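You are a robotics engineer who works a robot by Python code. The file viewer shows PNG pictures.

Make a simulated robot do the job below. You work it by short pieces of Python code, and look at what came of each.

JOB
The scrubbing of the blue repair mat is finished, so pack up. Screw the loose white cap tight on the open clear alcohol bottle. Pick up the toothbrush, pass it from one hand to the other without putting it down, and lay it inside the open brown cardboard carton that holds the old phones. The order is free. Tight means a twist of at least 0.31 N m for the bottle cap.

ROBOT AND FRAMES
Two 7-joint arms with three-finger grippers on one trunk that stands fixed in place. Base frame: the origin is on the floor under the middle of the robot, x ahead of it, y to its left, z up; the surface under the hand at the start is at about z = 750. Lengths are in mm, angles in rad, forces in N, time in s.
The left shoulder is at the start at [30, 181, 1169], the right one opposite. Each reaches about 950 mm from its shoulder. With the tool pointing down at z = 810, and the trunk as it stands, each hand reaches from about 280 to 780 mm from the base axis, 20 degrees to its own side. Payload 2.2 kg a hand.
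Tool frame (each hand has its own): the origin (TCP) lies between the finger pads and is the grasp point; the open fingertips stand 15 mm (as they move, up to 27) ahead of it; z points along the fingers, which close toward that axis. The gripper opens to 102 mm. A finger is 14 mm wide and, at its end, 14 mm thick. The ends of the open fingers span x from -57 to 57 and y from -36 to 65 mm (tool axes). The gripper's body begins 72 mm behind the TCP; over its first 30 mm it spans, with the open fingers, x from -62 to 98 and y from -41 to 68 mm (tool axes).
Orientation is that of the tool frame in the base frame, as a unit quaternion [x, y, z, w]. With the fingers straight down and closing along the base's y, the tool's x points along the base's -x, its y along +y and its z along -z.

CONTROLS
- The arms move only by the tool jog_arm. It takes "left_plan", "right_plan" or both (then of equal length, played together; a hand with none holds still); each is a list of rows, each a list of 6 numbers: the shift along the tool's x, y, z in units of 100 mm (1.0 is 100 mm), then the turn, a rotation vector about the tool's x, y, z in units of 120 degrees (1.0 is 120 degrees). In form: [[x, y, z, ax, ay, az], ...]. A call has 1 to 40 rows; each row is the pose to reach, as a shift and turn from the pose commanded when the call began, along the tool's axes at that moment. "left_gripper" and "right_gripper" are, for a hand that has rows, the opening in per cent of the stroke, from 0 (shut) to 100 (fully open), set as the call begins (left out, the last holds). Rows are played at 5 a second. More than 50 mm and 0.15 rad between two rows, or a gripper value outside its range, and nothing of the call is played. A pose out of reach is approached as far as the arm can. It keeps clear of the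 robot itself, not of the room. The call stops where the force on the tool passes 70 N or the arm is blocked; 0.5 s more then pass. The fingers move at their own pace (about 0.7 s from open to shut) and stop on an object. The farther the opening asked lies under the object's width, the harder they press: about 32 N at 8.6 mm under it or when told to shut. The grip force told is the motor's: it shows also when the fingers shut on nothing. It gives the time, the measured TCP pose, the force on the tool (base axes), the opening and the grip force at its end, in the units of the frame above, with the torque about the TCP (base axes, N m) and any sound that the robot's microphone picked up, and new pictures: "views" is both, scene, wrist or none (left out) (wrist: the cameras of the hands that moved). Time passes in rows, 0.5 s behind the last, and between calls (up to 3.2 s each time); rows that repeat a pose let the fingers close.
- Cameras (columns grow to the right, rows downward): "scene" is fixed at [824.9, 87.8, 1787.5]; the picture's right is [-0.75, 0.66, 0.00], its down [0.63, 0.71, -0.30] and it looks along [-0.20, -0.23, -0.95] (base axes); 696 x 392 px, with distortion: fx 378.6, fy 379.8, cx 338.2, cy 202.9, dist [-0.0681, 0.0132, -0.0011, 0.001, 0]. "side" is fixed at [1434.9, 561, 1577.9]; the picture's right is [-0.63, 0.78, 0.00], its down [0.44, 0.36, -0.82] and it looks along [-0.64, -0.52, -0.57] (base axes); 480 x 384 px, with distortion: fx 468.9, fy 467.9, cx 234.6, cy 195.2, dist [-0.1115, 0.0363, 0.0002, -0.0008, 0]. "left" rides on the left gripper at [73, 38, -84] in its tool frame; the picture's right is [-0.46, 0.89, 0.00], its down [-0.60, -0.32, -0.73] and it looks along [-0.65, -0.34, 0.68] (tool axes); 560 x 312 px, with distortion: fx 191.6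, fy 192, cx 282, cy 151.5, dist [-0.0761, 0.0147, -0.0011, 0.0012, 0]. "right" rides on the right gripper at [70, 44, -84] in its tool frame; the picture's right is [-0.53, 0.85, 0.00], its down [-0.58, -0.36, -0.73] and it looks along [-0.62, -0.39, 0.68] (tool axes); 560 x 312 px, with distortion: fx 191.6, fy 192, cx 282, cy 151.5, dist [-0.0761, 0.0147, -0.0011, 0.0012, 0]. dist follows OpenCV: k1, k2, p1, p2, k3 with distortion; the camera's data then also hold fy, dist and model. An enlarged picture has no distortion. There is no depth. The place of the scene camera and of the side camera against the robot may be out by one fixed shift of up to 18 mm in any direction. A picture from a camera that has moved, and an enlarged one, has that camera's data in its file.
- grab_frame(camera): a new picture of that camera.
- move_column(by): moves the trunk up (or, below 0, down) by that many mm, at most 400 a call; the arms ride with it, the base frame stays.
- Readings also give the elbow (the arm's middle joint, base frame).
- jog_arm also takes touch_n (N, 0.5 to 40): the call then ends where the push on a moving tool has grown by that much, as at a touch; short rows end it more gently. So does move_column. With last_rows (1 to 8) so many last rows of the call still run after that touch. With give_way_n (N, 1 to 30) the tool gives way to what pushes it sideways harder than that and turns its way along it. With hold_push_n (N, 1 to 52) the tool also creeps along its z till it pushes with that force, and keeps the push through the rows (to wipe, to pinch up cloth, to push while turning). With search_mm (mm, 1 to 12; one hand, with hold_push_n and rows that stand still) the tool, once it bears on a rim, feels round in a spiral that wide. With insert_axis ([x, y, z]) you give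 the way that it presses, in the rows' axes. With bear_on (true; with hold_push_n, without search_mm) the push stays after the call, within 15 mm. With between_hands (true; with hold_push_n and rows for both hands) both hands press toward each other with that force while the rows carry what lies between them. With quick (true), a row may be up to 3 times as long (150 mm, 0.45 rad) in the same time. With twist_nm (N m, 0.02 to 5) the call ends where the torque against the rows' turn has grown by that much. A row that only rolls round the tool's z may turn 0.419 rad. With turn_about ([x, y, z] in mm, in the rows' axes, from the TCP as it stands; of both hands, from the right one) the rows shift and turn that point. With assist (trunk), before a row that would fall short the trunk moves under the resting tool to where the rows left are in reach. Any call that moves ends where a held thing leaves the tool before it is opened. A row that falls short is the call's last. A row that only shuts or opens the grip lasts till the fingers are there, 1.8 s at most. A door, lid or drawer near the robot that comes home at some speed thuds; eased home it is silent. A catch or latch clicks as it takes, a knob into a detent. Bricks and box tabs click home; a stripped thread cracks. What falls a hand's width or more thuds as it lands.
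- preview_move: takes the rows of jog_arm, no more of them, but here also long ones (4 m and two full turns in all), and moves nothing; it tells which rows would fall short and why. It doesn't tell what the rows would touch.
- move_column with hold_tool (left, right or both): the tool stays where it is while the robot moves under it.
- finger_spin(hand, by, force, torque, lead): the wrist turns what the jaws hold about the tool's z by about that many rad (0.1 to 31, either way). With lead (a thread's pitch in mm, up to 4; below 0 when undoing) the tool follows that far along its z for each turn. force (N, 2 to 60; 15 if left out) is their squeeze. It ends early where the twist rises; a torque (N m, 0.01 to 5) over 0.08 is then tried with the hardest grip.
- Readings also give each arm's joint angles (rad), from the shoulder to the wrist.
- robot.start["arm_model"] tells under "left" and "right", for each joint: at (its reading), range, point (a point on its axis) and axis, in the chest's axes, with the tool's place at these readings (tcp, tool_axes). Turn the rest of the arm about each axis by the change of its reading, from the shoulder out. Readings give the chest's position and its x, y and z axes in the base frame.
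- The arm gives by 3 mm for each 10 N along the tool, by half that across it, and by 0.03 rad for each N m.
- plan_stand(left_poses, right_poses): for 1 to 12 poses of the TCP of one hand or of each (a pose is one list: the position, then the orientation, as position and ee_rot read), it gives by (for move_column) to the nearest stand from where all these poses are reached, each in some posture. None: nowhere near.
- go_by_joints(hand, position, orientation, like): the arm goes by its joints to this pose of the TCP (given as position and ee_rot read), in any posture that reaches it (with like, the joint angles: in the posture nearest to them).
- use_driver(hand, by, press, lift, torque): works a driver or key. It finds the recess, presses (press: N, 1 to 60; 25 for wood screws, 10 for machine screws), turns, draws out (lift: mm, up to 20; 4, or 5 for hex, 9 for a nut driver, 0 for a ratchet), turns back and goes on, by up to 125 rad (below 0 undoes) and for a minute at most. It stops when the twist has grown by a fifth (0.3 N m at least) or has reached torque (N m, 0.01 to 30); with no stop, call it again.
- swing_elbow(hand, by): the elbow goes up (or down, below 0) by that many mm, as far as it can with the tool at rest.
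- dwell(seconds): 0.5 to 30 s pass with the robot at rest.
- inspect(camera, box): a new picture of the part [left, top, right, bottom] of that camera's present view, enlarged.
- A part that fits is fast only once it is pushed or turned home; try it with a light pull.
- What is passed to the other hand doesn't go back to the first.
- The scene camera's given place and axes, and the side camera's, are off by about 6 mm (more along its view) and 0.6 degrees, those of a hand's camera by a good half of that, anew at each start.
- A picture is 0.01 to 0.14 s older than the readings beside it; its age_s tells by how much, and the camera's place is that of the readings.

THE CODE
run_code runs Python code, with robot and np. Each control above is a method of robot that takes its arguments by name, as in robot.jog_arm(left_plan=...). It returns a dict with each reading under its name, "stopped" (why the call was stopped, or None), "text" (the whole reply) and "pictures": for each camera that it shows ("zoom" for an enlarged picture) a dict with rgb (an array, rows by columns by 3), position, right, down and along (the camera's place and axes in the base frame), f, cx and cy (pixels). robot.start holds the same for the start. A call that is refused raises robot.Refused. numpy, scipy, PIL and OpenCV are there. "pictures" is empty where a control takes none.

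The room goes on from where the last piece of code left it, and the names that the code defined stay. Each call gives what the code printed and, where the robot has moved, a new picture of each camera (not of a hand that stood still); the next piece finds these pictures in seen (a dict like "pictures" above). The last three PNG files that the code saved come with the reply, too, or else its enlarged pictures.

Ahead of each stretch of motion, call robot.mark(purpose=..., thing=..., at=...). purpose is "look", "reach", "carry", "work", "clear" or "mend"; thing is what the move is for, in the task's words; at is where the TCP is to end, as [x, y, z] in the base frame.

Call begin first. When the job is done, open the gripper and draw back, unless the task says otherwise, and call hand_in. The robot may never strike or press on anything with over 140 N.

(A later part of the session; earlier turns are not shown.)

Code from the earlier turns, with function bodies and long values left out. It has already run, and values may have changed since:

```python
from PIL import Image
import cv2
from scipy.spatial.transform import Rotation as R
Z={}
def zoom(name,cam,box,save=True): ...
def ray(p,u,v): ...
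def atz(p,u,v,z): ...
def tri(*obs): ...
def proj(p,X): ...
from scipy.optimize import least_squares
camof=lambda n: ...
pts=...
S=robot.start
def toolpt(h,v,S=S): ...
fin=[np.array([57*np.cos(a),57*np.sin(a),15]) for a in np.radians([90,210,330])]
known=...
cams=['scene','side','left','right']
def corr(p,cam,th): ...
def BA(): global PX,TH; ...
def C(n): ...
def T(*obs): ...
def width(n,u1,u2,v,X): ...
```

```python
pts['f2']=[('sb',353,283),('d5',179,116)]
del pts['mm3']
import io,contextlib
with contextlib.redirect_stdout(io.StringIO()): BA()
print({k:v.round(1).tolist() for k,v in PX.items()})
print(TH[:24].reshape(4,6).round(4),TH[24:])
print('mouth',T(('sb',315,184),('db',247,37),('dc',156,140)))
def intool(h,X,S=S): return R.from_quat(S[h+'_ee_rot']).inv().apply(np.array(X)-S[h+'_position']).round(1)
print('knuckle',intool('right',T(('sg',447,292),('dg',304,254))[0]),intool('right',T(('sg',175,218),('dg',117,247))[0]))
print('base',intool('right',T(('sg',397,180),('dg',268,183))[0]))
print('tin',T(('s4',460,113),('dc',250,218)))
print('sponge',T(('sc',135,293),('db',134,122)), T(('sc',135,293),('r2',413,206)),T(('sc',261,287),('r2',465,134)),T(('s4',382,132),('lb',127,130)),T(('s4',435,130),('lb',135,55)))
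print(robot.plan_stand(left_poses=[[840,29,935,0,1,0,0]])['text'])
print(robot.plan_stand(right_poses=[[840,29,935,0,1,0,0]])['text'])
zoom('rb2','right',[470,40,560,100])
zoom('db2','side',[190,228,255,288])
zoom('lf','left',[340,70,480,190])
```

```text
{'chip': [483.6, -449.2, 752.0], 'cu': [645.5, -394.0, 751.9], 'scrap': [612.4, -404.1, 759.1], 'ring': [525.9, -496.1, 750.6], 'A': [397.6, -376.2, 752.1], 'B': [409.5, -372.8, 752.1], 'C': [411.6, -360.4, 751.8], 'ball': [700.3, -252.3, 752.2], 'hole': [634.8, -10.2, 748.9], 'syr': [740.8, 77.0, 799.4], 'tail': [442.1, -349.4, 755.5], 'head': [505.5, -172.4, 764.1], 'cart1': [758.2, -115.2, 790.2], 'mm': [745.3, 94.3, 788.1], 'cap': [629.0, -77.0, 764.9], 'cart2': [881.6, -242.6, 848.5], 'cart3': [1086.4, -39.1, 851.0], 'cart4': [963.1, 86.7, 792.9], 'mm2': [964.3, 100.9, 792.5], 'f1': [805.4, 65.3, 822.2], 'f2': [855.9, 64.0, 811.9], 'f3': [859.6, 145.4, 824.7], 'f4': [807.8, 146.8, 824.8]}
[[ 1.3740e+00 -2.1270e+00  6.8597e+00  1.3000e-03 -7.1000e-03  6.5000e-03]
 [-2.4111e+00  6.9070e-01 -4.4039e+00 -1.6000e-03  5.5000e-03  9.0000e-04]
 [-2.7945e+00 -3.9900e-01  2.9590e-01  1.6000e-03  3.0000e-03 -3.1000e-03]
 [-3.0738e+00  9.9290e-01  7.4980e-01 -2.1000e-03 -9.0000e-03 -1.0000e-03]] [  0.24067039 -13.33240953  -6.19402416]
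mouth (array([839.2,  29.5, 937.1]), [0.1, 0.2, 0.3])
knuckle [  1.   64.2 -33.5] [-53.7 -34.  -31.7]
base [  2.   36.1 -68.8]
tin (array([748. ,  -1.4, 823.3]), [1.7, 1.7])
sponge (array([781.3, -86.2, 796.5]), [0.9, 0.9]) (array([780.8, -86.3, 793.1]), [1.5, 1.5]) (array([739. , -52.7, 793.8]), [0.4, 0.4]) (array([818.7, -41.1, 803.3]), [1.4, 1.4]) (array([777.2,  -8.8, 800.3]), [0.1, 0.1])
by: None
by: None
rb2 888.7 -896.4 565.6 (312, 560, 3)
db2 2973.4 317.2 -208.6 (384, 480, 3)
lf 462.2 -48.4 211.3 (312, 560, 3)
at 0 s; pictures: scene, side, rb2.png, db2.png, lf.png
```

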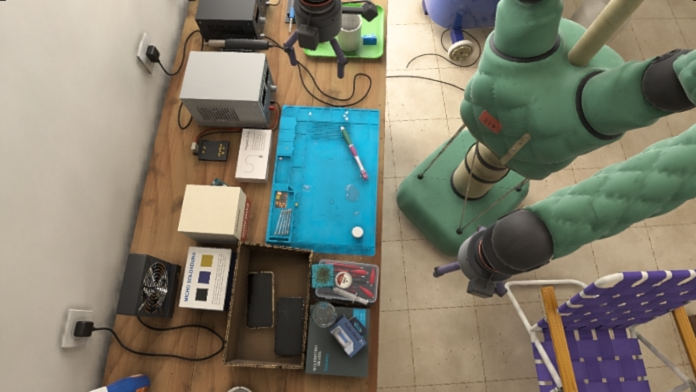

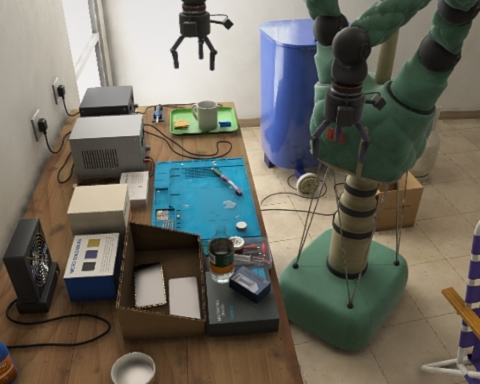

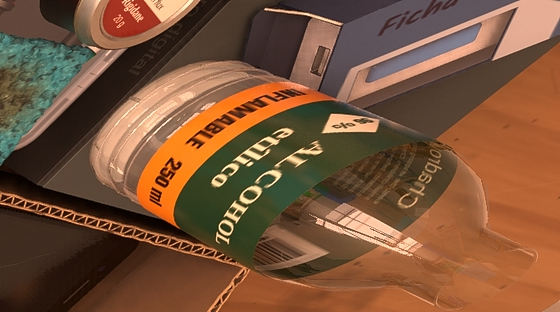

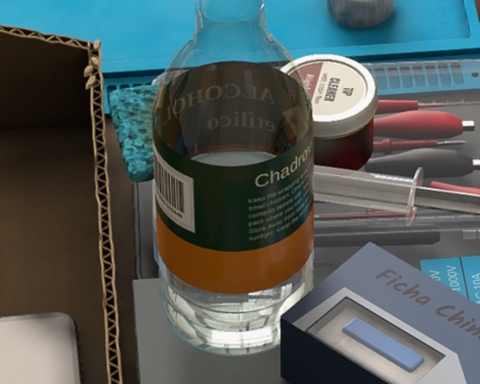

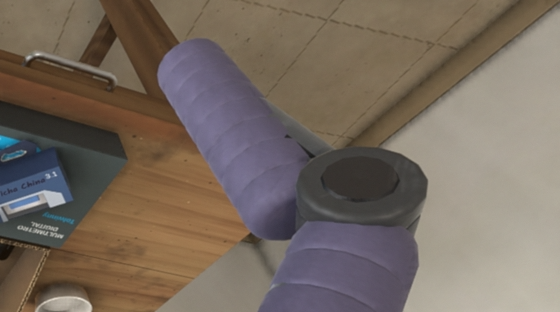

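```python
B0=np.array([839.8,28.8])
def sil(n,u,v,c=B0):
    o,d=ray(C(n),u,v);t=(c-o[:2])@d[:2]/(d[:2]@d[:2]);P=o+t*d
    return round(np.linalg.norm(P[:2]-c),1),round(P[2],1)
print([sil('rb2',*q) for q in [(250,63),(350,103),(452,150),(468,165),(480,185),(487,205),(487,228),(540,255)]])
print([sil('rb2',*q) for q in [(105,180),(170,228),(250,270),(280,282),(330,286),(390,287),(435,307)]])
print([sil('db2',*q) for q in [(155,200),(152,110),(160,78),(190,40),(197,15),(313,200),(313,110),(303,75),(272,38),(264,15)]])
def cyl(n,u,v,r=28,c=B0):
    o,d=ray(C(n),u,v);a=d[:2]@d[:2];b=2*(o[:2]-c)@d[:2];cc=(o[:2]-c)@(o[:2]-c)-r*r
    return [(o+t*d).round(1) for t in sorted(np.roots([a,b,cc]).real)]
print('label top',cyl('db2',233,166),cyl('db2',233,61),'bottom',cyl('db2',233,292))
AM=robot.start['arm_model']
CH=np.array(S['chest position']);CA=np.array(S['chest axes']).T
def fk(h,q,ch=None,full=False):
    m=AM[h];Rm=np.eye(3);t=np.zeros(3);P=[]
    for i in range(7):
        p=np.array(m['point'][i]);a=np.array(m['axis'][i]);a=a/np.linalg.norm(a)
        P.append(Rm@p+t)
        Ri=R.from_rotvec(a*(q[i]-m['at'][i])).as_matrix()
        t=t+Rm@(p-Ri@p);Rm=Rm@Ri
    ch=CH if ch is None else np.array(ch)
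    pos=ch+CA@(Rm@np.array(m['tcp'])+t);Rt=CA@Rm@np.array(m['tool_axes']).T
    if full: return pos,R.from_matrix(Rt),[ch+CA@p for p in P]
    return pos,R.from_matrix(Rt)
def ik(h,pos,rot,q0,ch=None,w=0.5):
    rg=np.array(AM[h]['range']);q0=np.clip(q0,rg[:,0]+1e-3,rg[:,1]-1e-3)
    def f(q):
        p,r=fk(h,q,ch);return np.r_[p-pos,300*(r*rot.inv()).as_rotvec(),w*(q-q0)]
    s=least_squares(f,q0,bounds=(rg[:,0],rg[:,1]));return s.x,np.linalg.norm(s.fun[:6])
for h in('left','right'): print(fk(h,S[h+'_joint angles'])[0],S[h+'_position'])
def ori(head,pitch,up):
    # tool z: heading (deg), pitched down by pitch; tool-plane angle 'up' points upward/forward
    h,p,u=np.radians([head,pitch,up])
    z=np.array([np.cos(h)*np.cos(p),np.sin(h)*np.cos(p),-np.sin(p)]);x=np.array([np.cos(h)*np.sin(p),np.sin(h)*np.sin(p),np.cos(p)])
    return R.from_matrix(np.c_[x,np.cross(z,x),z])*R.from_rotvec([0,0,-u])
print(ori(0,90,180).as_quat())
for dz in (0,-150):
  for head in (-10,-25,-40):
    for up in (60,120):
      for q0 in ([-.13,.6,.2,1.2,0,-.6,2],[-.13,.6,.2,1.2,-2,.6,2],[-.13,.6,.2,1.2,2,.6,0],[-.13,.6,.2,1.2,-2,.6,-1]):
        q,e=ik('left',[840,29,852],ori(head,20,up),q0,CH+[0,0,dz]);
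        if e<1: print(dz,head,up,q.round(2),round(e,1))
```

```text
[(np.float64(30.5), np.float64(802.9)), (np.float64(30.3), np.float64(848.9)), (np.float64(28.7), np.float64(890.7)), (np.float64(26.6), np.float64(899.0)), (np.float64(23.0), np.float64(907.7)), (np.float64(19.0), np.float64(915.3)), (np.float64(13.6), np.float64(922.2)), (np.float64(12.8), np.float64(940.5))]
[(np.float64(25.0), np.float64(799.1)), (np.float64(28.1), np.float64(842.4)), (np.float64(27.0), np.float64(882.0)), (np.float64(25.6), np.float64(894.1)), (np.float64(19.4), np.float64(907.3)), (np.float64(11.7), np.float64(920.7)), (np.float64(10.8), np.float64(936.4))]
[(np.float64(27.6), np.float64(848.2)), (np.float64(27.5), np.float64(890.4)), (np.float64(24.3), np.float64(904.7)), (np.float64(13.5), np.float64(921.0)), (np.float64(10.9), np.float64(931.9)), (np.float64(28.9), np.float64(846.5)), (np.float64(28.9), np.float64(888.9)), (np.float64(25.4), np.float64(904.8)), (np.float64(14.7), np.float64(921.2)), (np.float64(12.0), np.float64(931.3))]
label top [array([860.7,  47.5, 887.7]), array([818.3,  10.8, 837.6])] [array([860.2,  47.9, 934.4]), array([817.9,  11.4, 887.7])] bottom [array([861.2,  46.8, 828.3]), array([818.9,  10.2, 773.8])]
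[ 573.96076287  153.78809132 1072.2334434 ] [577.5, 154.8, 1069.5]
[ 504.69317889 -336.97186239 1149.29631375] [508.3, -337.8, 1147.1]
[6.12323400e-17 1.00000000e+00 1.87469973e-33 3.06161700e-17]
0 -25 60 [0.04 1.25 0.91 0.03 1.95 0.32 1.71] 0.0
0 -25 60 [0.04 1.37 0.17 0.92 2.48 0.49 1.13] 0.0
0 -25 60 [ 0.04  1.24  0.91  0.04 -1.19 -0.32 -1.44] 0.0
0 -25 120 [0.04 1.23 0.88 0.11 2.03 0.33 2.67] 0.0
0 -25 120 [0.04 1.4  0.11 0.96 2.49 0.5  2.17] 0.0
0 -25 120 [ 0.04  1.26  0.51  0.63 -0.75 -0.44 -0.86] 0.0
0 -40 60 [0.11 1.36 0.46 0.43 1.57 0.55 1.91] 0.0
0 -40 60 [ 0.11  1.39  0.67  0.03 -1.8  -0.57 -0.96] 0.0
0 -40 60 [0.11 1.5  0.01 0.84 1.74 0.56 1.71] 0.0
0 -40 60 [ 0.11  1.4   0.29  0.61 -1.48 -0.55 -1.34] 0.0
0 -40 120 [0.11 1.41 0.25 0.65 1.68 0.56 2.83] 0.0
0 -40 120 [ 0.11  1.39  0.67  0.05 -1.79 -0.57  0.08] 0.0
0 -40 120 [ 0.11  1.52 -0.03  0.86  1.75  0.56  2.75] 0.0
0 -40 120 [ 0.11  1.45  0.14  0.74 -1.43 -0.56 -0.35] 0.0
-150 -10 60 [-0.13  0.78  0.94  0.53 -2.86  0.3   0.44] 0.0
-150 -10 60 [-0.13  0.78  0.94  0.53 -2.86  0.3   0.44] 0.0
-150 -10 120 [-0.13  0.78  0.94  0.53 -2.86  0.3   1.49] 0.0
-150 -10 120 [-0.13  0.78  0.94  0.53 -2.86  0.3   1.49] 0.0
-150 -25 60 [-0.04  0.81  1.19  0.03  1.46  0.22  2.26] 0.0
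-150 -25 60 [-0.04  0.81  1.19  0.03 -1.68 -0.22 -0.88] 0.0
-150 -25 60 [-0.04  1.04  0.2   1.14  2.53  0.39  1.15] 0.0
-150 -25 60 [-0.04  0.78  1.07  0.26 -1.32 -0.23 -1.25] 0.0
-150 -25 120 [-0.04  0.78  1.06  0.28  1.86  0.23  2.9 ] 0.0
-150 -25 120 [-0.04  0.81  1.19  0.03 -1.68 -0.22  0.16] 0.0
-150 -25 120 [-0.04  1.07  0.13  1.19  2.54  0.39  2.19] 0.0
-150 -25 120 [-0.04  0.86  0.66  0.77 -0.78 -0.31 -0.76] 0.0
-150 -40 60 [0.03 0.95 0.57 0.66 1.51 0.49 2.03] 0.0
-150 -40 60 [ 0.03  0.93  1.    0.03 -2.   -0.54 -0.68] 0.0
-150 -40 60 [0.03 1.16 0.03 1.09 1.7  0.49 1.82] 0.0
-150 -40 60 [ 0.03  1.02  0.36  0.86 -1.53 -0.49 -1.22] 0.0
-150 -40 120 [0.03 1.04 0.32 0.89 1.63 0.49 2.95] 0.0
-150 -40 120 [ 0.03  0.9   0.84  0.32 -1.83 -0.51  0.16] 0.0
-150 -40 120 [ 0.03  1.18 -0.01  1.12  1.71  0.49  2.86] 0.0
-150 -40 120 [ 0.03  1.09  0.19  0.99 -1.47 -0.49 -0.24] 0.0
at 0 s; pictures: none, as the robot has not moved
```

```python
B0=np.array([839.3,29.4])
def cylpts(a,b,r,n=8,m=14):
    a,b=np.array(a,float),np.array(b,float);d=b-a;d/=np.linalg.norm(d)
    e=np.cross(d,[.31,.57,.76]);e/=np.linalg.norm(e);f=np.cross(d,e)
    return np.array([a+(b-a)*t+r*(np.cos(p)*e+np.sin(p)*f) for t in np.linspace(0,1,n) for p in np.linspace(0,2*np.pi,m,endpoint=False)])
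def tipz(gap):
    rk=gap/2+14;return 27-46*(1-np.sqrt(1-((rk-33.5)/46)**2))
def grip_parts(gap,h='left'):
    r=gap/2+7;tz=tipz(gap);P={}
    for a in (90,210,330):
        e=np.array([np.cos(np.radians(a)),np.sin(np.radians(a)),0]);t=np.cross([0,0,1],e);k=np.array([0,0,1.])
        kn=e*(r+7)+k*(tz-48)
        P['f%d'%a]=cylpts(e*r+k*tz,e*r+k*(tz-48),7,14)
        P['k%d'%a]=np.r_[cylpts(kn-7*t,kn+7*t,10,3),cylpts(kn,e*34-k*70,8),cylpts(kn,e*(r+6)+k*(tz-18),4)]
    P['body']=np.r_[cylpts([0,0,-70],[0,0,-135],44,10,36),cylpts([0,0,-135],[0,0,-270],50,10,30),cylpts([0,0,-70],[0,0,-71],22,1,20)]
    g=np.linspace(0,1,6)
    P['box']=np.array([[-19+38*a,42+26*b,-68-47*c] for a in g for b in g for c in g])
    c=np.array([73,38,0.]) if h=='left' else np.array([70,44,0.]);c/=np.linalg.norm(c)
    P['cam']=np.r_[cylpts(c*80+[0,0,-82],c*103+[0,0,-104],19,5),cylpts(c*44+[0,0,-105],c*90+[0,0,-97],8)]
    return P
def xy(n,L,z): return np.array([atz(C(n),u,v,z)[:2] for u,v in L])
circ=lambda c,r:np.array([[c[0]+r*np.cos(a),c[1]+r*np.sin(a)] for a in np.linspace(0,2*np.pi,20,endpoint=False)])
OBS={'mm':(xy('s4',[(377,177),(528,187),(522,364),(364,355)],792),792.5),
'ficha':(xy('s4',[(463,205),(521,279),(481,315),(423,241)],824),824.5),
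'case':(xy('s4',[(398,61),(551,75),(545,181),(386,168)],793),794),
'sponge':(xy('s4',[(381,73),(436,71),(436,131),(381,134)],802),804),
'tin':(circ((748,-1.4),20),824),
'syr':(xy('sb',[(394,30),(582,104),(572,135),(380,58)],800),806)}
print({k:v[0].round(0).tolist() for k,v in OBS.items() if k!='tin'})
def sdpoly(P,poly):
    d=np.full(len(P),1e9);s=[]
    for a,b in zip(poly,np.roll(poly,-1,0)):
        e=b-a;t=np.clip((P-a)@e/(e@e),0,1);d=np.minimum(d,np.linalg.norm(P-a-t[:,None]*e,axis=1));s.append(e[0]*(P-a)[:,1]-e[1]*(P-a)[:,0])
    s=np.array(s);ins=(s>0).all(0)|(s<0).all(0);return np.where(ins,-d,d)
def clear(pos,rot,gap,h='left',obs=None):
    out={}
    parts=grip_parts(gap,h)
    for k,(poly,top) in (obs or OBS).items():
        best=(1e9,'')
        for n,Pn in parts.items():
            W=rot.apply(Pn)+pos;a=sdpoly(W[:,:2],poly);b=W[:,2]-top
            d=np.where((a<0)&(b<0),np.maximum(a,b),np.hypot(np.maximum(a,0),np.maximum(b,0))).min()
            best=min(best,(round(float(d),1),n))
        out[k]=best
    return out
def bgrasp(head,pitch,zc,z0=0,b=None):
    b=B0 if b is None else b
    r=ori(head,pitch,60);e=np.array([np.cos(np.radians(330)),np.sin(np.radians(330)),0])
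    return np.r_[b,zc]-r.apply(e*11.7+[0,0,z0]),r
for head in (-20,-30,-40):
  for pitch in (10,15,20):
    p,r=bgrasp(head,pitch,853)
    for gap in (92,80): print(head,pitch,gap,clear(p,r,gap))
```

```text
{'mm': [[850.0, -14.0], [745.0, 93.0], [859.0, 206.0], [965.0, 102.0]], 'ficha': [[805.0, 63.0], [809.0, 148.0], [858.0, 147.0], [855.0, 62.0]], 'case': [[759.0, -87.0], [652.0, 28.0], [728.0, 100.0], [838.0, -14.0]], 'sponge': [[781.0, -88.0], [737.0, -52.0], [777.0, -7.0], [820.0, -42.0]], 'syr': [[774.0, -3.0], [734.0, 75.0], [746.0, 81.0], [786.0, 2.0]]}
-20 10 92 {'mm': (7.9, 'f210'), 'ficha': (20.8, 'f330'), 'case': (0.8, 'k210'), 'sponge': (4.4, 'k210'), 'tin': (3.0, 'k210'), 'syr': (-2.5, 'k210')}
-20 10 80 {'mm': (10.1, 'f210'), 'ficha': (20.8, 'f330'), 'case': (5.3, 'k210'), 'sponge': (9.2, 'k210'), 'tin': (5.0, 'k210'), 'syr': (0.7, 'k210')}
-20 15 92 {'mm': (8.6, 'f210'), 'ficha': (20.1, 'f330'), 'case': (3.2, 'f210'), 'sponge': (3.9, 'k210'), 'tin': (3.3, 'k210'), 'syr': (-3.6, 'k210')}
-20 15 80 {'mm': (9.7, 'f210'), 'ficha': (19.9, 'f330'), 'case': (7.7, 'f210'), 'sponge': (9.9, 'k210'), 'tin': (5.7, 'k210'), 'syr': (1.1, 'k210')}
-20 20 92 {'mm': (10.0, 'f210'), 'ficha': (19.1, 'f330'), 'case': (3.1, 'f210'), 'sponge': (5.8, 'k210'), 'tin': (3.3, 'k210'), 'syr': (-2.5, 'k210')}
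-20 20 80 {'mm': (10.1, 'f210'), 'ficha': (19.0, 'f330'), 'case': (6.7, 'f210'), 'sponge': (11.4, 'k210'), 'tin': (6.6, 'k210'), 'syr': (1.7, 'k210')}
-30 10 92 {'mm': (10.1, 'f210'), 'ficha': (22.0, 'f330'), 'case': (0.8, 'k210'), 'sponge': (10.3, 'k210'), 'tin': (8.0, 'k210'), 'syr': (-3.4, 'k210')}
-30 10 80 {'mm': (11.7, 'f210'), 'ficha': (21.9, 'f330'), 'case': (5.3, 'k210'), 'sponge': (13.6, 'k210'), 'tin': (12.3, 'k210'), 'syr': (0.4, 'k210')}
-30 15 92 {'mm': (10.7, 'f210'), 'ficha': (21.8, 'f330'), 'case': (3.2, 'f210'), 'sponge': (11.2, 'k210'), 'tin': (5.7, 'k210'), 'syr': (-3.0, 'k210')}
-30 15 80 {'mm': (11.3, 'f210'), 'ficha': (21.6, 'f330'), 'case': (7.3, 'f210'), 'sponge': (14.2, 'k210'), 'tin': (10.8, 'k210'), 'syr': (1.3, 'k210')}
-30 20 92 {'mm': (11.5, 'f210'), 'ficha': (21.3, 'f330'), 'case': (3.1, 'f210'), 'sponge': (13.3, 'k210'), 'tin': (3.7, 'k210'), 'syr': (-2.0, 'k210')}
-30 20 80 {'mm': (11.2, 'f210'), 'ficha': (21.1, 'f330'), 'case': (6.7, 'f210'), 'sponge': (16.4, 'k210'), 'tin': (9.0, 'k210'), 'syr': (3.3, 'k210')}
-40 10 92 {'mm': (12.3, 'f210'), 'ficha': (15.2, 'body'), 'case': (0.8, 'k210'), 'sponge': (18.4, 'k210'), 'tin': (11.0, 'k210'), 'syr': (-3.4, 'k210')}
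-40 10 80 {'mm': (13.2, 'f210'), 'ficha': (15.2, 'body'), 'case': (5.3, 'k210'), 'sponge': (19.9, 'k210'), 'tin': (15.1, 'k210'), 'syr': (1.1, 'k210')}
-40 15 92 {'mm': (12.2, 'f210'), 'ficha': (20.3, 'body'), 'case': (3.2, 'f210'), 'sponge': (20.5, 'k210'), 'tin': (10.2, 'k210'), 'syr': (-1.2, 'k210')}
-40 15 80 {'mm': (12.6, 'f210'), 'ficha': (20.3, 'body'), 'case': (7.3, 'f210'), 'sponge': (21.6, 'k210'), 'tin': (14.0, 'k210'), 'syr': (3.2, 'k210')}
-40 20 92 {'mm': (12.4, 'f210'), 'ficha': (23.6, 'f330'), 'case': (3.1, 'f210'), 'sponge': (22.3, 'f210'), 'tin': (9.9, 'k210'), 'syr': (-0.4, 'k210')}
-40 20 80 {'mm': (12.3, 'f210'), 'ficha': (23.2, 'f330'), 'case': (6.7, 'f210'), 'sponge': (24.2, 'k210'), 'tin': (13.3, 'k210'), 'syr': (4.7, 'k210')}
at 0 s; pictures: none, as the robot has not moved
```

```python
print('syr nozzle',T(('sb',392,46),('dc',228,311)),'flange',T(('sb',504,92),('dc',330,321),('l3',320,235)))
print('case corner',T(('s4',549,78),('dc',437,198),('l3',366,107)),T(('sb',625,110),('dc',457,362)))
for head in (-48,-55,-62):
  for pitch in (15,20):
    p,r=bgrasp(head,pitch,854)
    for gap in (92,80): print(head,pitch,gap,clear(p,r,gap))
    print(ik('left',p,r,[0.03,.9,.3,1,1.5,.7,2],CH+[0,0,-140]))
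zoom('d6','side',[215,235,280,287])
```

```text
syr nozzle (array([775.7,   5. , 795.3]), [5.1, 5.1]) flange (array([755.4,  48.3, 799.8]), [0.3, 0.2, 0.2])
case corner (array([680.2,  62.3, 823.1]), [37.0, 12.4, 43.4]) (array([719.6,  88.7, 775. ]), [0.7, 0.7])
-48 15 92 {'mm': (13.5, 'f210'), 'ficha': (15.4, 'body'), 'case': (4.2, 'f210'), 'sponge': (21.9, 'f210'), 'tin': (16.1, 'k210'), 'syr': (0.1, 'k210')}
-48 15 80 {'mm': (14.2, 'f210'), 'ficha': (15.4, 'body'), 'case': (8.3, 'f210'), 'sponge': (24.6, 'f210'), 'tin': (18.9, 'k210'), 'syr': (4.8, 'k210')}
(array([0.06746662, 1.11580998, 0.28513627, 0.83344458, 1.55040754,
       0.67892291, 1.90844164]), np.float64(0.00041395494392148743))
-48 20 92 {'mm': (13.2, 'f210'), 'ficha': (21.4, 'body'), 'case': (4.1, 'f210'), 'sponge': (22.6, 'f210'), 'tin': (16.5, 'k210'), 'syr': (2.7, 'k210')}
-48 20 80 {'mm': (13.6, 'f210'), 'ficha': (21.4, 'body'), 'case': (7.7, 'f210'), 'sponge': (25.0, 'f210'), 'tin': (19.1, 'k210'), 'syr': (7.7, 'k210')}
(array([0.05082854, 1.11015082, 0.24303723, 0.86013926, 1.41542332,
       0.6149775 , 2.03765324]), np.float64(0.0007468935680166234))
-55 15 92 {'mm': (12.4, 'k210'), 'ficha': (11.6, 'body'), 'case': (4.2, 'f210'), 'sponge': (22.4, 'f210'), 'tin': (22.0, 'k210'), 'syr': (1.8, 'k210')}
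-55 15 80 {'mm': (13.7, 'k210'), 'ficha': (11.6, 'body'), 'case': (8.3, 'f210'), 'sponge': (24.4, 'f210'), 'tin': (24.0, 'k210'), 'syr': (6.9, 'k210')}
(array([0.09022909, 1.22180653, 0.17865939, 0.75363179, 1.34912417,
       0.80294686, 2.06806463]), np.float64(0.0015451309011719882))
-55 20 92 {'mm': (12.8, 'f210'), 'ficha': (17.6, 'body'), 'case': (4.1, 'f210'), 'sponge': (23.6, 'f210'), 'tin': (23.0, 'k210'), 'syr': (4.1, 'k210')}
-55 20 80 {'mm': (13.7, 'f210'), 'ficha': (17.6, 'body'), 'case': (7.7, 'f210'), 'sponge': (25.4, 'f210'), 'tin': (24.8, 'k210'), 'syr': (9.0, 'k210')}
(array([0.07343547, 1.20888687, 0.15317928, 0.77087756, 1.22410741,
       0.75386895, 2.18067339]), np.float64(0.001978599462397458))
-62 15 92 {'mm': (8.0, 'k210'), 'ficha': (8.1, 'body'), 'case': (4.2, 'f210'), 'sponge': (23.6, 'f210'), 'tin': (28.3, 'k210'), 'syr': (6.3, 'k210')}
-62 15 80 {'mm': (11.2, 'k210'), 'ficha': (8.1, 'body'), 'case': (8.3, 'f210'), 'sponge': (24.9, 'f210'), 'tin': (29.3, 'k210'), 'syr': (10.3, 'k210')}
(array([0.10779011, 1.36856711, 0.05983704, 0.60932084, 1.18219104,
       0.95805434, 2.21939976]), np.float64(0.003820567415927986))
-62 20 92 {'mm': (11.2, 'k210'), 'ficha': (15.0, 'body'), 'case': (4.1, 'f210'), 'sponge': (25.3, 'f210'), 'tin': (29.9, 'k210'), 'syr': (7.4, 'k210')}
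-62 20 80 {'mm': (13.6, 'f210'), 'ficha': (14.1, 'k210'), 'case': (7.7, 'f210'), 'sponge': (26.3, 'f210'), 'tin': (30.5, 'k210'), 'syr': (12.0, 'k210')}
(array([0.09106667, 1.34752409, 0.04936788, 0.62191479, 1.07101582,
       0.92231065, 2.30837075]), np.float64(0.0040801932458118485))
d6 3424.9 145.2 -291.6 (384, 480, 3)
at 0 s; pictures: d6.png
```

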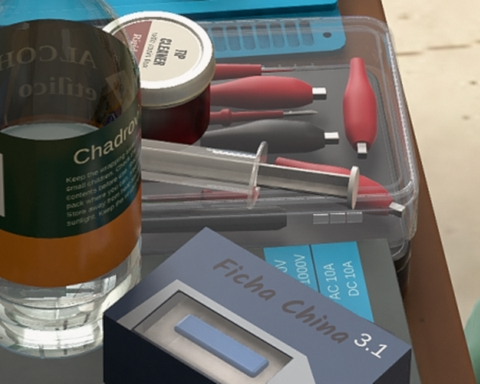

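```python
from scipy.spatial.transform import Slerp
from scipy.interpolate import CubicSpline, PchipInterpolator
ST=dict(S)
def upd(r,show=True):
    for k,v in r.items():
        if k!='pictures': ST[k]=v
    if show: print(r['text'])
    return r
def pose(h): return np.array(ST[h+'_position'],float),R.from_quat(ST[h+'_ee_rot'])
def rows(h,path):
    p0,r0=pose(h)
    return [list(map(float,np.r_[r0.inv().apply(np.array(p)-p0)/100,(r0.inv()*r).as_rotvec()/np.radians(120)])) for p,r in path]
def ease(n,a=0.25):
    t=(np.arange(n)+.5)/n;v=np.minimum(1,np.minimum(t,1-t)/a);s=np.cumsum(v);return s/s[-1]
def bez(P,s):
    P=[np.array(p,float) for p in P]
    while len(P)>1: P=[a+(b-a)*s for a,b in zip(P,P[1:])]
    return P[0]
def bpath(h,ctrl,r1,n,rv=None,rend=1.0,start=None,s=None):
    p0,r0=start or pose(h);rv=(r1*r0.inv()).as_rotvec() if rv is None else np.array(rv)
    return [(bez([p0]+list(ctrl),t),R.from_rotvec(rv*min(1,t/rend))*r0) for t in (ease(n) if s is None else s)]
def steps(h,path,start=None):
    P=[start or pose(h)]+list(path)
    return round(max(np.linalg.norm(a[0]-b[0]) for a,b in zip(P,P[1:])),1),round(max((a[1].inv()*b[1]).magnitude() for a,b in zip(P,P[1:])),3)
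def track(h,path,q=None,every=4):
    q=np.array(ST[h+'_joint angles'] if q is None else q)
    for i,(p,r) in enumerate(path):
        q,e=ik(h,p,r,q,ST['chest position'])
        if i%every==0 or i==len(path)-1: print(i,np.round(p),q.round(2),round(e,1))
    return q
pg,rg=bgrasp(-55,18,855)
hd=np.array([np.cos(np.radians(-55)),np.sin(np.radians(-55)),0])
ppre=pg-hd*75+[0,0,45]
robot.mark(purpose='reach',thing='alcohol bottle and white cap',at=ppre.round().tolist())
upd(robot.move_column(by=-170))
q0=np.array(ST['left_joint angles']);ch=ST['chest position']
q1,e=ik('left',ppre,rg,[0.1,.9,.2,1.2,1.3,.8,2.1],ch);print(q1,e)
for t in np.linspace(0,1,7):
    p,r=fk('left',q0+(q1-q0)*t,ch);print(p.round(),r.apply([0,0,1]).round(2))
print((rg*pose('left')[1].inv()).as_rotvec())
for yaw in (150,170,190):
    print(yaw,[ik('right',p,ori(yaw,90,180),[-.2,.3,.2,1.2,-.3,1.4,-2.5],ch)[0].round(2) for p in ([629,-77,780],[630,-60,990])])
```

```text
time_s: 2.8
left_position: [577.1, 154.5, 900.0]
left_ee_rot: [0.0, 1.0, 0.001, -0.001]
left_ft_force: [-0.5, 0.0, 0.0]
left_wrist_torque: [0.01, 0.02, -0.01]
left_finger_gap: 99.9
left_finger_force: 0.0
left_joint angles: [-0.129, 0.508, 0.206, 1.456, -0.403, 1.052, 0.346]
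left_elbow: [272.9, 250.8, 1270.0]
right_position: [508.7, -337.4, 977.2]
right_ee_rot: [0.0, 1.0, 0.002, 0.0]
right_ft_force: [0.2, 0.4, -1.7]
right_wrist_torque: [-0.02, -0.01, 0.03]
right_finger_gap: 99.7
right_finger_force: 0.0
right_joint angles: [0.155, 0.208, 0.183, 1.553, -0.377, 1.166, -0.01]
right_elbow: [174.8, -317.1, 1309.6]
trunk travel left (down, up): [-83.0, 457.0]
chest position: [3.8, -0.7, 997.6]
chest axes: [[1.0, 0.0, -0.0032], [0.0, 1.0, 0.0005], [0.0032, -0.0005, 1.0]]
[0.13478403 0.92673341 0.15088293 1.10203054 1.29480529 0.80493935
 2.0640258 ] 0.0001676935547293604
[575. 155. 904.] [ 0.  0. -1.]
[588. 115. 888.] [-0.03 -0.24 -0.97]
[613.  81. 882.] [-0.   -0.47 -0.89]
[648.  57. 884.] [ 0.08 -0.64 -0.76]
[692.  49. 890.] [ 0.21 -0.76 -0.61]
[739.  58. 897.] [ 0.37 -0.81 -0.45]
[787.  84. 900.] [ 0.55 -0.78 -0.31]
[ 0.9679922  -1.52113714 -2.48644084]
150 [array([-0.17,  0.78,  0.42,  1.08, -0.42,  0.97, -2.19]), array([-0.31,  0.68,  0.21,  0.98, -0.34,  1.39, -2.23])]
170 [array([-0.17,  0.78,  0.4 ,  1.09, -0.42,  0.97, -2.54]), array([-0.31,  0.69,  0.21,  0.99, -0.34,  1.38, -2.58])]
190 [array([-0.17,  0.79,  0.38,  1.11, -0.42,  0.97, -2.89]), array([-0.31,  0.69,  0.2 ,  0.99, -0.34,  1.38, -2.93])]
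at 3 s; pictures: scene, right, left, side
```

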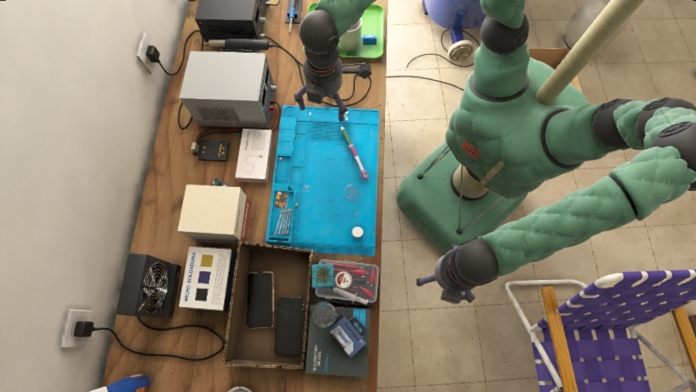

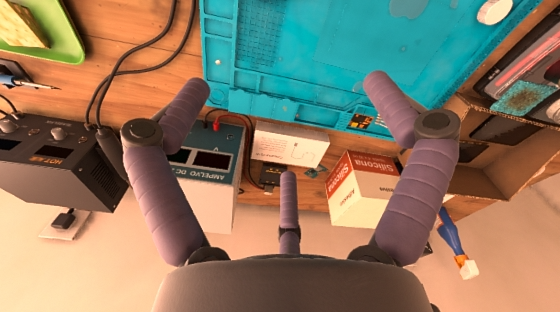

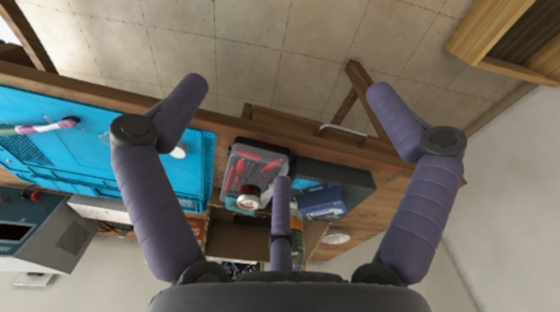

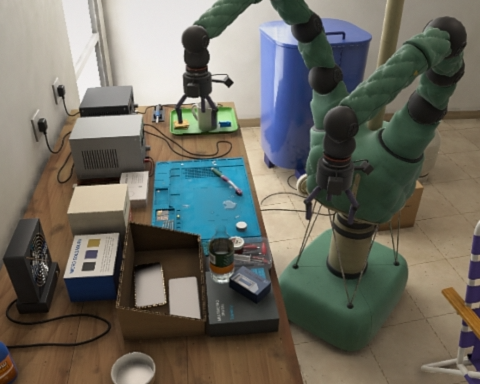

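```python
n=28
s=ease(n,0.18)
pL,rL=pose('left')
rq0=fk('left',q0,ch)[1];d0=(rL*rq0.inv()).as_rotvec()
LP=[(bez([pL,[700,140,915],ppre],t),R.from_rotvec(d0*(1-t))*fk('left',q0+(q1-q0)*t,ch)[1]) for t in s]
rcap=ori(174,90,180)
RP=bpath('right',[[600,-150,940],[629,-77,845]],rcap,n,s=s)
print((rcap*pose('right')[1].inv()).as_rotvec())
print(steps('left',LP),steps('right',RP))
track('left',LP);track('right',RP)
OB2=dict(OBS);OB2['bottle']=(circ(B0,28.5),905);OB2['neck']=(circ(B0,14),938)
for p,r in LP[::3]: print(min((v,k) for k,v in clear(p,r,100,obs=OB2).items()))
print(robot.preview_move(left_plan=rows('left',LP),right_plan=rows('right',RP))['text'])
```

```text
[-3.18310913e-04 -6.07373404e-03  3.03686702e+00]
(np.float64(10.5), 0.145) (np.float64(17.1), 0.132)
0 [578. 154. 900.] [-0.12  0.52  0.2   1.44 -0.4   1.05  0.35] 0.0
4 [603. 151. 903.] [-0.07  0.6   0.17  1.33 -0.21  1.1   0.48] 0.0
8 [644. 143. 906.] [0.02 0.72 0.11 1.17 0.07 1.16 0.78] 0.0
12 [682. 133. 907.] [0.08 0.82 0.08 1.06 0.33 1.17 1.13] 0.0
16 [718. 120. 907.] [0.13 0.88 0.08 1.02 0.59 1.1  1.49] 0.0
20 [751. 104. 905.] [0.15 0.91 0.1  1.05 0.88 0.97 1.81] 0.0
24 [780.  88. 901.] [0.14 0.92 0.14 1.09 1.2  0.84 2.02] 0.0
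27 [787.  84. 900.] [0.13 0.93 0.15 1.1  1.29 0.81 2.06] 0.0
0 [ 509. -336.  977.] [ 0.16  0.22  0.18  1.54 -0.37  1.16 -0.02] 0.0
4 [ 528. -298.  968.] [ 0.09  0.27  0.19  1.52 -0.38  1.15 -0.26] 0.0
8 [ 555. -241.  952.] [-0.01  0.37  0.19  1.48 -0.38  1.14 -0.68] 0.0
12 [ 579. -190.  931.] [-0.08  0.48  0.19  1.42 -0.39  1.12 -1.12] 0.0
16 [ 599. -147.  907.] [-0.14  0.59  0.18  1.36 -0.39  1.1  -1.59] 0.0
20 [ 615. -110.  880.] [-0.18  0.69  0.17  1.3  -0.39  1.08 -2.07] 0.0
24 [627. -83. 852.] [-0.2   0.78  0.16  1.25 -0.4   1.06 -2.51] 0.0
27 [629. -77. 845.] [-0.2   0.8   0.16  1.24 -0.4   1.05 -2.62] 0.0
((121.5, 'f210'), 'case')
((117.9, 'f210'), 'case')
((111.0, 'f210'), 'case')
((104.3, 'f210'), 'case')
((93.5, 'f210'), 'ficha')
((78.3, 'f210'), 'ficha')
((57.4, 'f330'), 'bottle')
((44.1, 'f210'), 'syr')
((35.6, 'f210'), 'syr')
((36.6, 'f210'), 'syr')
left hand would fall short: row 26 (row 26: the arm is stretched; short by 6.0 mm and 5.515 rad; another posture of the arm reaches the last pose; with assist the robot looks for a place from which the rows are in reach)
at 3 s; pictures: scene, side
```

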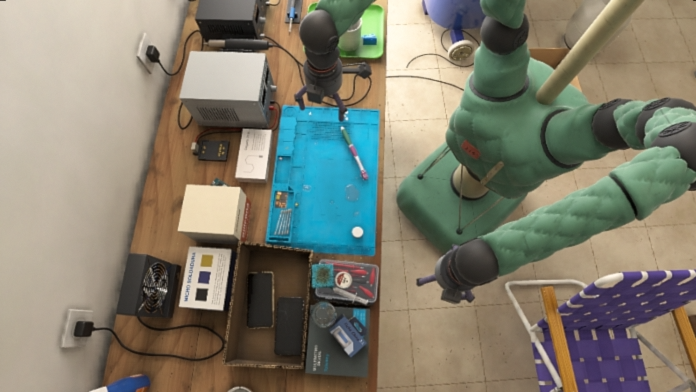

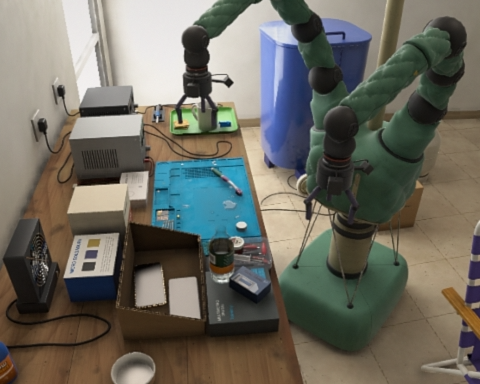

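```python
def rows(h,path):
    p0,r0=pose(h);out=[];prev=np.zeros(3)
    for p,r in path:
        v=(r0.inv()*r).as_rotvec();a=np.linalg.norm(v)
        if a>1e-6: v=min([v/a*(a+2*np.pi*k) for k in (-1,0,1)],key=lambda w:np.linalg.norm(w-prev))
        prev=v;out.append(list(map(float,np.r_[r0.inv().apply(np.array(p)-p0)/100,v/np.radians(120)])))
    return out
print(np.round(rows('left',LP)[-5:],3))
print(robot.preview_move(left_plan=rows('left',LP+[(pg,rg)]),right_plan=rows('right',RP+[([629,-77,780],rcap)]))['text'])
```

```text
[[-1.974 -0.628 -0.025  0.471  0.657 -1.181]
 [-2.028 -0.661 -0.017  0.478  0.702 -1.208]
 [-2.066 -0.685 -0.011  0.483  0.735 -1.226]
 [-2.088 -0.699 -0.007  0.485  0.755 -1.236]
 [-2.096 -0.704 -0.006  0.486  0.762 -1.239]]
every row is in reach
at 3 s; pictures: scene, side
```

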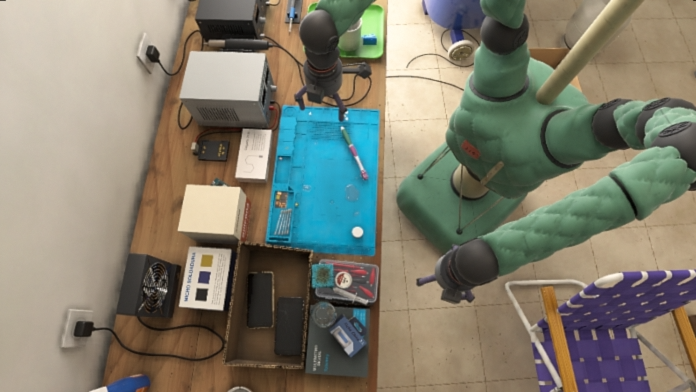

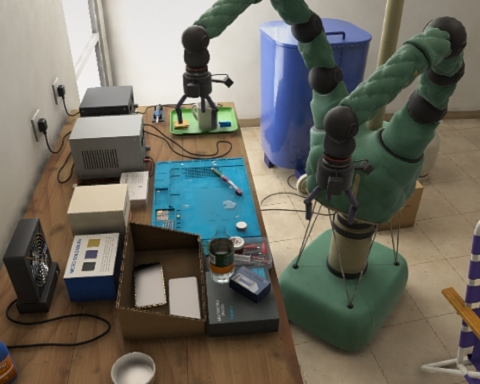

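```python
zoom('r3','right',[190,0,390,135],False);zoom('r4','right',[400,0,560,130],False)
zoom('l4','left',[0,80,120,190],False);zoom('l5','left',[160,120,300,220],False)
def go(L=None,Rr=None,**kw):
    a={}
    if L is not None:a['left_plan']=rows('left',L)
    if Rr is not None:a['right_plan']=rows('right',Rr)
    return upd(robot.jog_arm(**a,**kw))
robot.mark(purpose='reach',thing='alcohol bottle and white cap',at=pg.round().tolist())
go(LP,RP,left_gripper=100,right_gripper=55)
print(ppre,(pose('left')[1]*rg.inv()).as_rotvec(),(pose('right')[1]*rcap.inv()).as_rotvec())
```

```text
r3 413.9 261.8 347.3 (312, 560, 3)
r4 416.3 -147.3 359.5 (312, 560, 3)
l4 489.1 830.8 200.8 (312, 560, 3)
l5 574.8 443.8 97.3 (312, 560, 3)
time_s: 9.4
left_position: [785.5, 84.5, 901.8]
left_ee_rot: [0.808, 0.034, 0.316, 0.496]
left_ft_force: [0.0, -0.4, 0.0]
left_wrist_torque: [0.02, -0.03, 0.0]
left_finger_gap: 99.9
left_finger_force: 0.1
left_joint angles: [0.133, 0.887, 0.185, 1.108, 1.3, 0.803, 2.054]
left_elbow: [355.9, 282.3, 1146.7]
right_position: [627.1, -77.3, 843.8]
right_ee_rot: [0.999, -0.054, 0.0, 0.004]
right_ft_force: [-0.3, 0.4, -0.3]
right_wrist_torque: [0.01, 0.0, 0.0]
right_finger_gap: 54.7
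right_finger_force: 0.1
right_joint angles: [-0.209, 0.77, 0.187, 1.246, -0.405, 1.049, -2.604]
right_elbow: [328.6, -193.6, 1217.6]
left joints allow a turn about the tool's z of: [5.411, -0.873]
right joints allow a turn about the tool's z of: [5.585, -0.349]
trunk travel left (down, up): [-83.0, 457.0]
chest position: [3.9, -0.6, 997.0]
chest axes: [[1.0, 0.0, -0.0041], [0.0, 1.0, -0.0005], [0.0041, 0.0005, 1.0]]
[786.69768836  84.12555902 900.        ] [ 0.00015061 -0.00174893 -0.00205302] [-0.00798534  0.00041849 -0.00328323]
at 9 s; pictures: scene, right, left, side, 043_zoom.png, 044_zoom.png, 045_zoom.png
```

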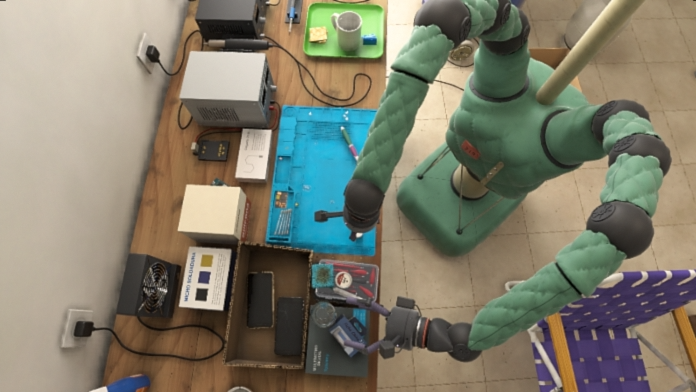

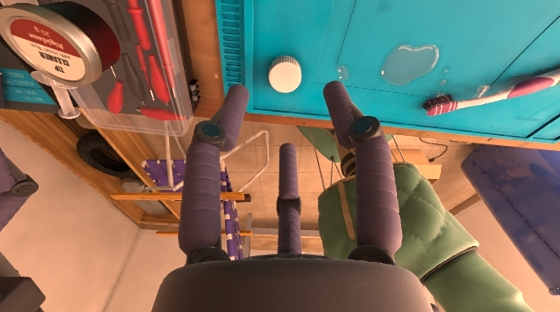

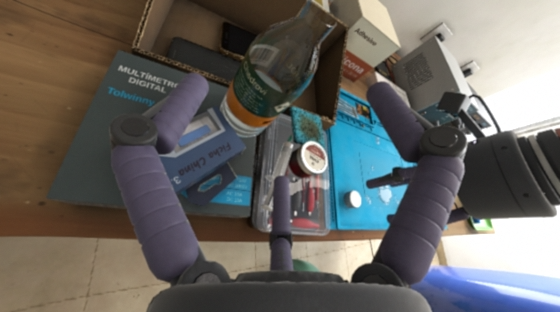

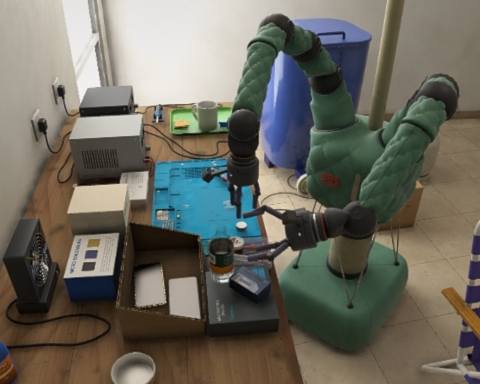

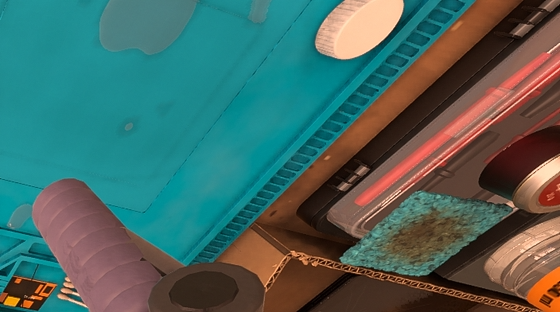

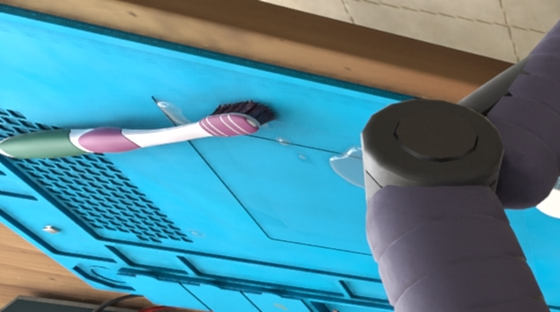

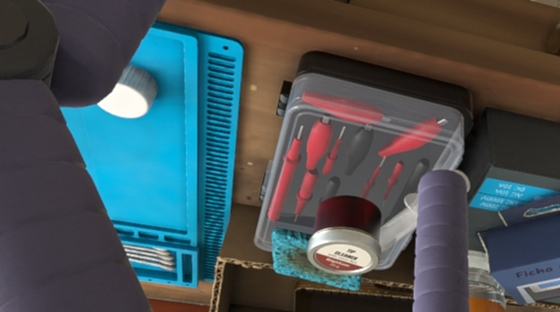

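```python
zoom('l6','left',[170,0,400,150]);zoom('l7','left',[190,110,400,240]);zoom('r5','right',[200,35,370,160])
```

```text
l6 373.2 274.3 314.6 (312, 560, 3)
l7 442.8 247.9 98.2 (312, 560, 3)
r5 460.8 272.8 290.8 (312, 560, 3)
at 9 s; pictures: l6.png, l7.png, r5.png
```

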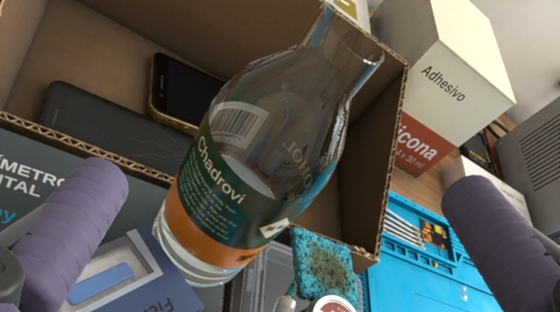

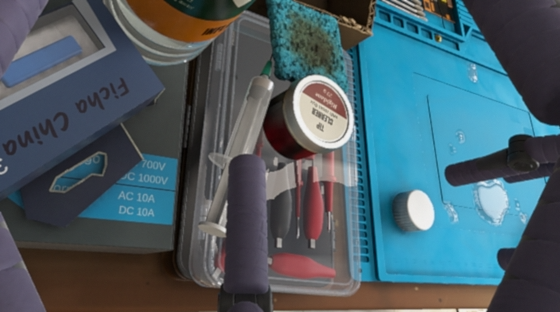

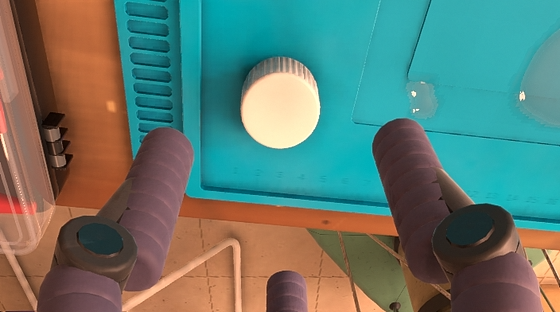

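```python
zoom('s7','scene',[300,280,440,362]);zoom('d7','side',[200,190,310,280]);zoom('r6','right',[400,50,560,135])
for n in ('s7','d7','l7'): print(n,[proj(C(n),toolpt('left',f,ST)).round(0) for f in fin])
fin55=[np.array([34.4*np.cos(a),34.4*np.sin(a),tipz(54.7)]) for a in np.radians([90,210,330])]
for n in ('d7','r5','l7'): print(n,[proj(C(n),toolpt('right',f,ST)).round(0) for f in fin55])
for n in ('l6','l7','r5','r6','r4','l5'): print(n,{k:proj(C(n),PX[k]).round(0).tolist() for k in ('cap','hole','syr','mm','mm2','f1','cart1','cart4','head')})
```

```text
s7 1748.9 198.4 -356.6 (390, 696, 3)
d7 1984.2 152.7 21.9 (384, 480, 3)
r6 579.3 -366.3 348.9 (312, 560, 3)
s7 [array([242.,  89.]), array([297., 115.]), array([231., 285.])]
d7 [array([190., 107.]), array([243., 245.]), array([210., 285.])]
l7 [array([458., -40.]), array([244., 158.]), array([ 51., -57.])]
d7 [array([146.,  59.]), array([235.,  73.]), array([170., 113.])]
r5 [array([404., 145.]), array([293., 283.]), array([181., 153.])]
l7 [array([498., 174.]), array([495., 256.]), array([445., 176.])]
l6 {'cap': [414.0, 408.0], 'hole': [362.0, 458.0], 'syr': [238.0, 423.0], 'mm': [203.0, 440.0], 'mm2': [-73.0, 103.0], 'f1': [197.0, 305.0], 'cart1': [370.0, 260.0], 'cart4': [-39.0, 100.0], 'head': [515.0, 440.0]}
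l7 {'cap': [414.0, 209.0], 'hole': [351.0, 268.0], 'syr': [205.0, 227.0], 'mm': [163.0, 247.0], 'mm2': [-164.0, -153.0], 'f1': [156.0, 87.0], 'cart1': [361.0, 34.0], 'cart4': [-124.0, -157.0], 'head': [534.0, 248.0]}
r5 {'cap': [284.0, 114.0], 'hole': [159.0, 177.0], 'syr': [-283.0, 188.0], 'mm': [-285.0, 187.0], 'mm2': [-3457.0, -1316.0], 'f1': [-766.0, 18.0], 'cart1': [-72.0, -683.0], 'cart4': [-3927.0, -1648.0], 'head': [636.0, 196.0]}
r6 {'cap': [-352.0, 127.0], 'hole': [-509.0, 206.0], 'syr': [-1065.0, 220.0], 'mm': [-1067.0, 219.0], 'mm2': [-5056.0, -1671.0], 'f1': [-1672.0, 6.0], 'cart1': [-800.0, -875.0], 'cart4': [-5646.0, -2088.0], 'head': [90.0, 230.0]}
r4 {'cap': [371.0, 27.0], 'hole': [512.0, -53.0], 'syr': [774.0, 68.0], 'mm': [791.0, 50.0], 'mm2': [592.0, 316.0], 'f1': [708.0, 201.0], 'cart1': [291.0, 254.0], 'cart4': [567.0, 322.0], 'head': [157.0, -117.0]}
l5 {'cap': [122.0, 99.0], 'hole': [228.0, 46.0], 'syr': [458.0, 179.0], 'mm': [489.0, 159.0], 'mm2': [610.0, 309.0], 'f1': [489.0, 271.0], 'cart1': [222.0, 256.0], 'cart4': [592.0, 312.0], 'head': [-230.0, 4.0]}
at 9 s; pictures: s7.png, d7.png, r6.png
```

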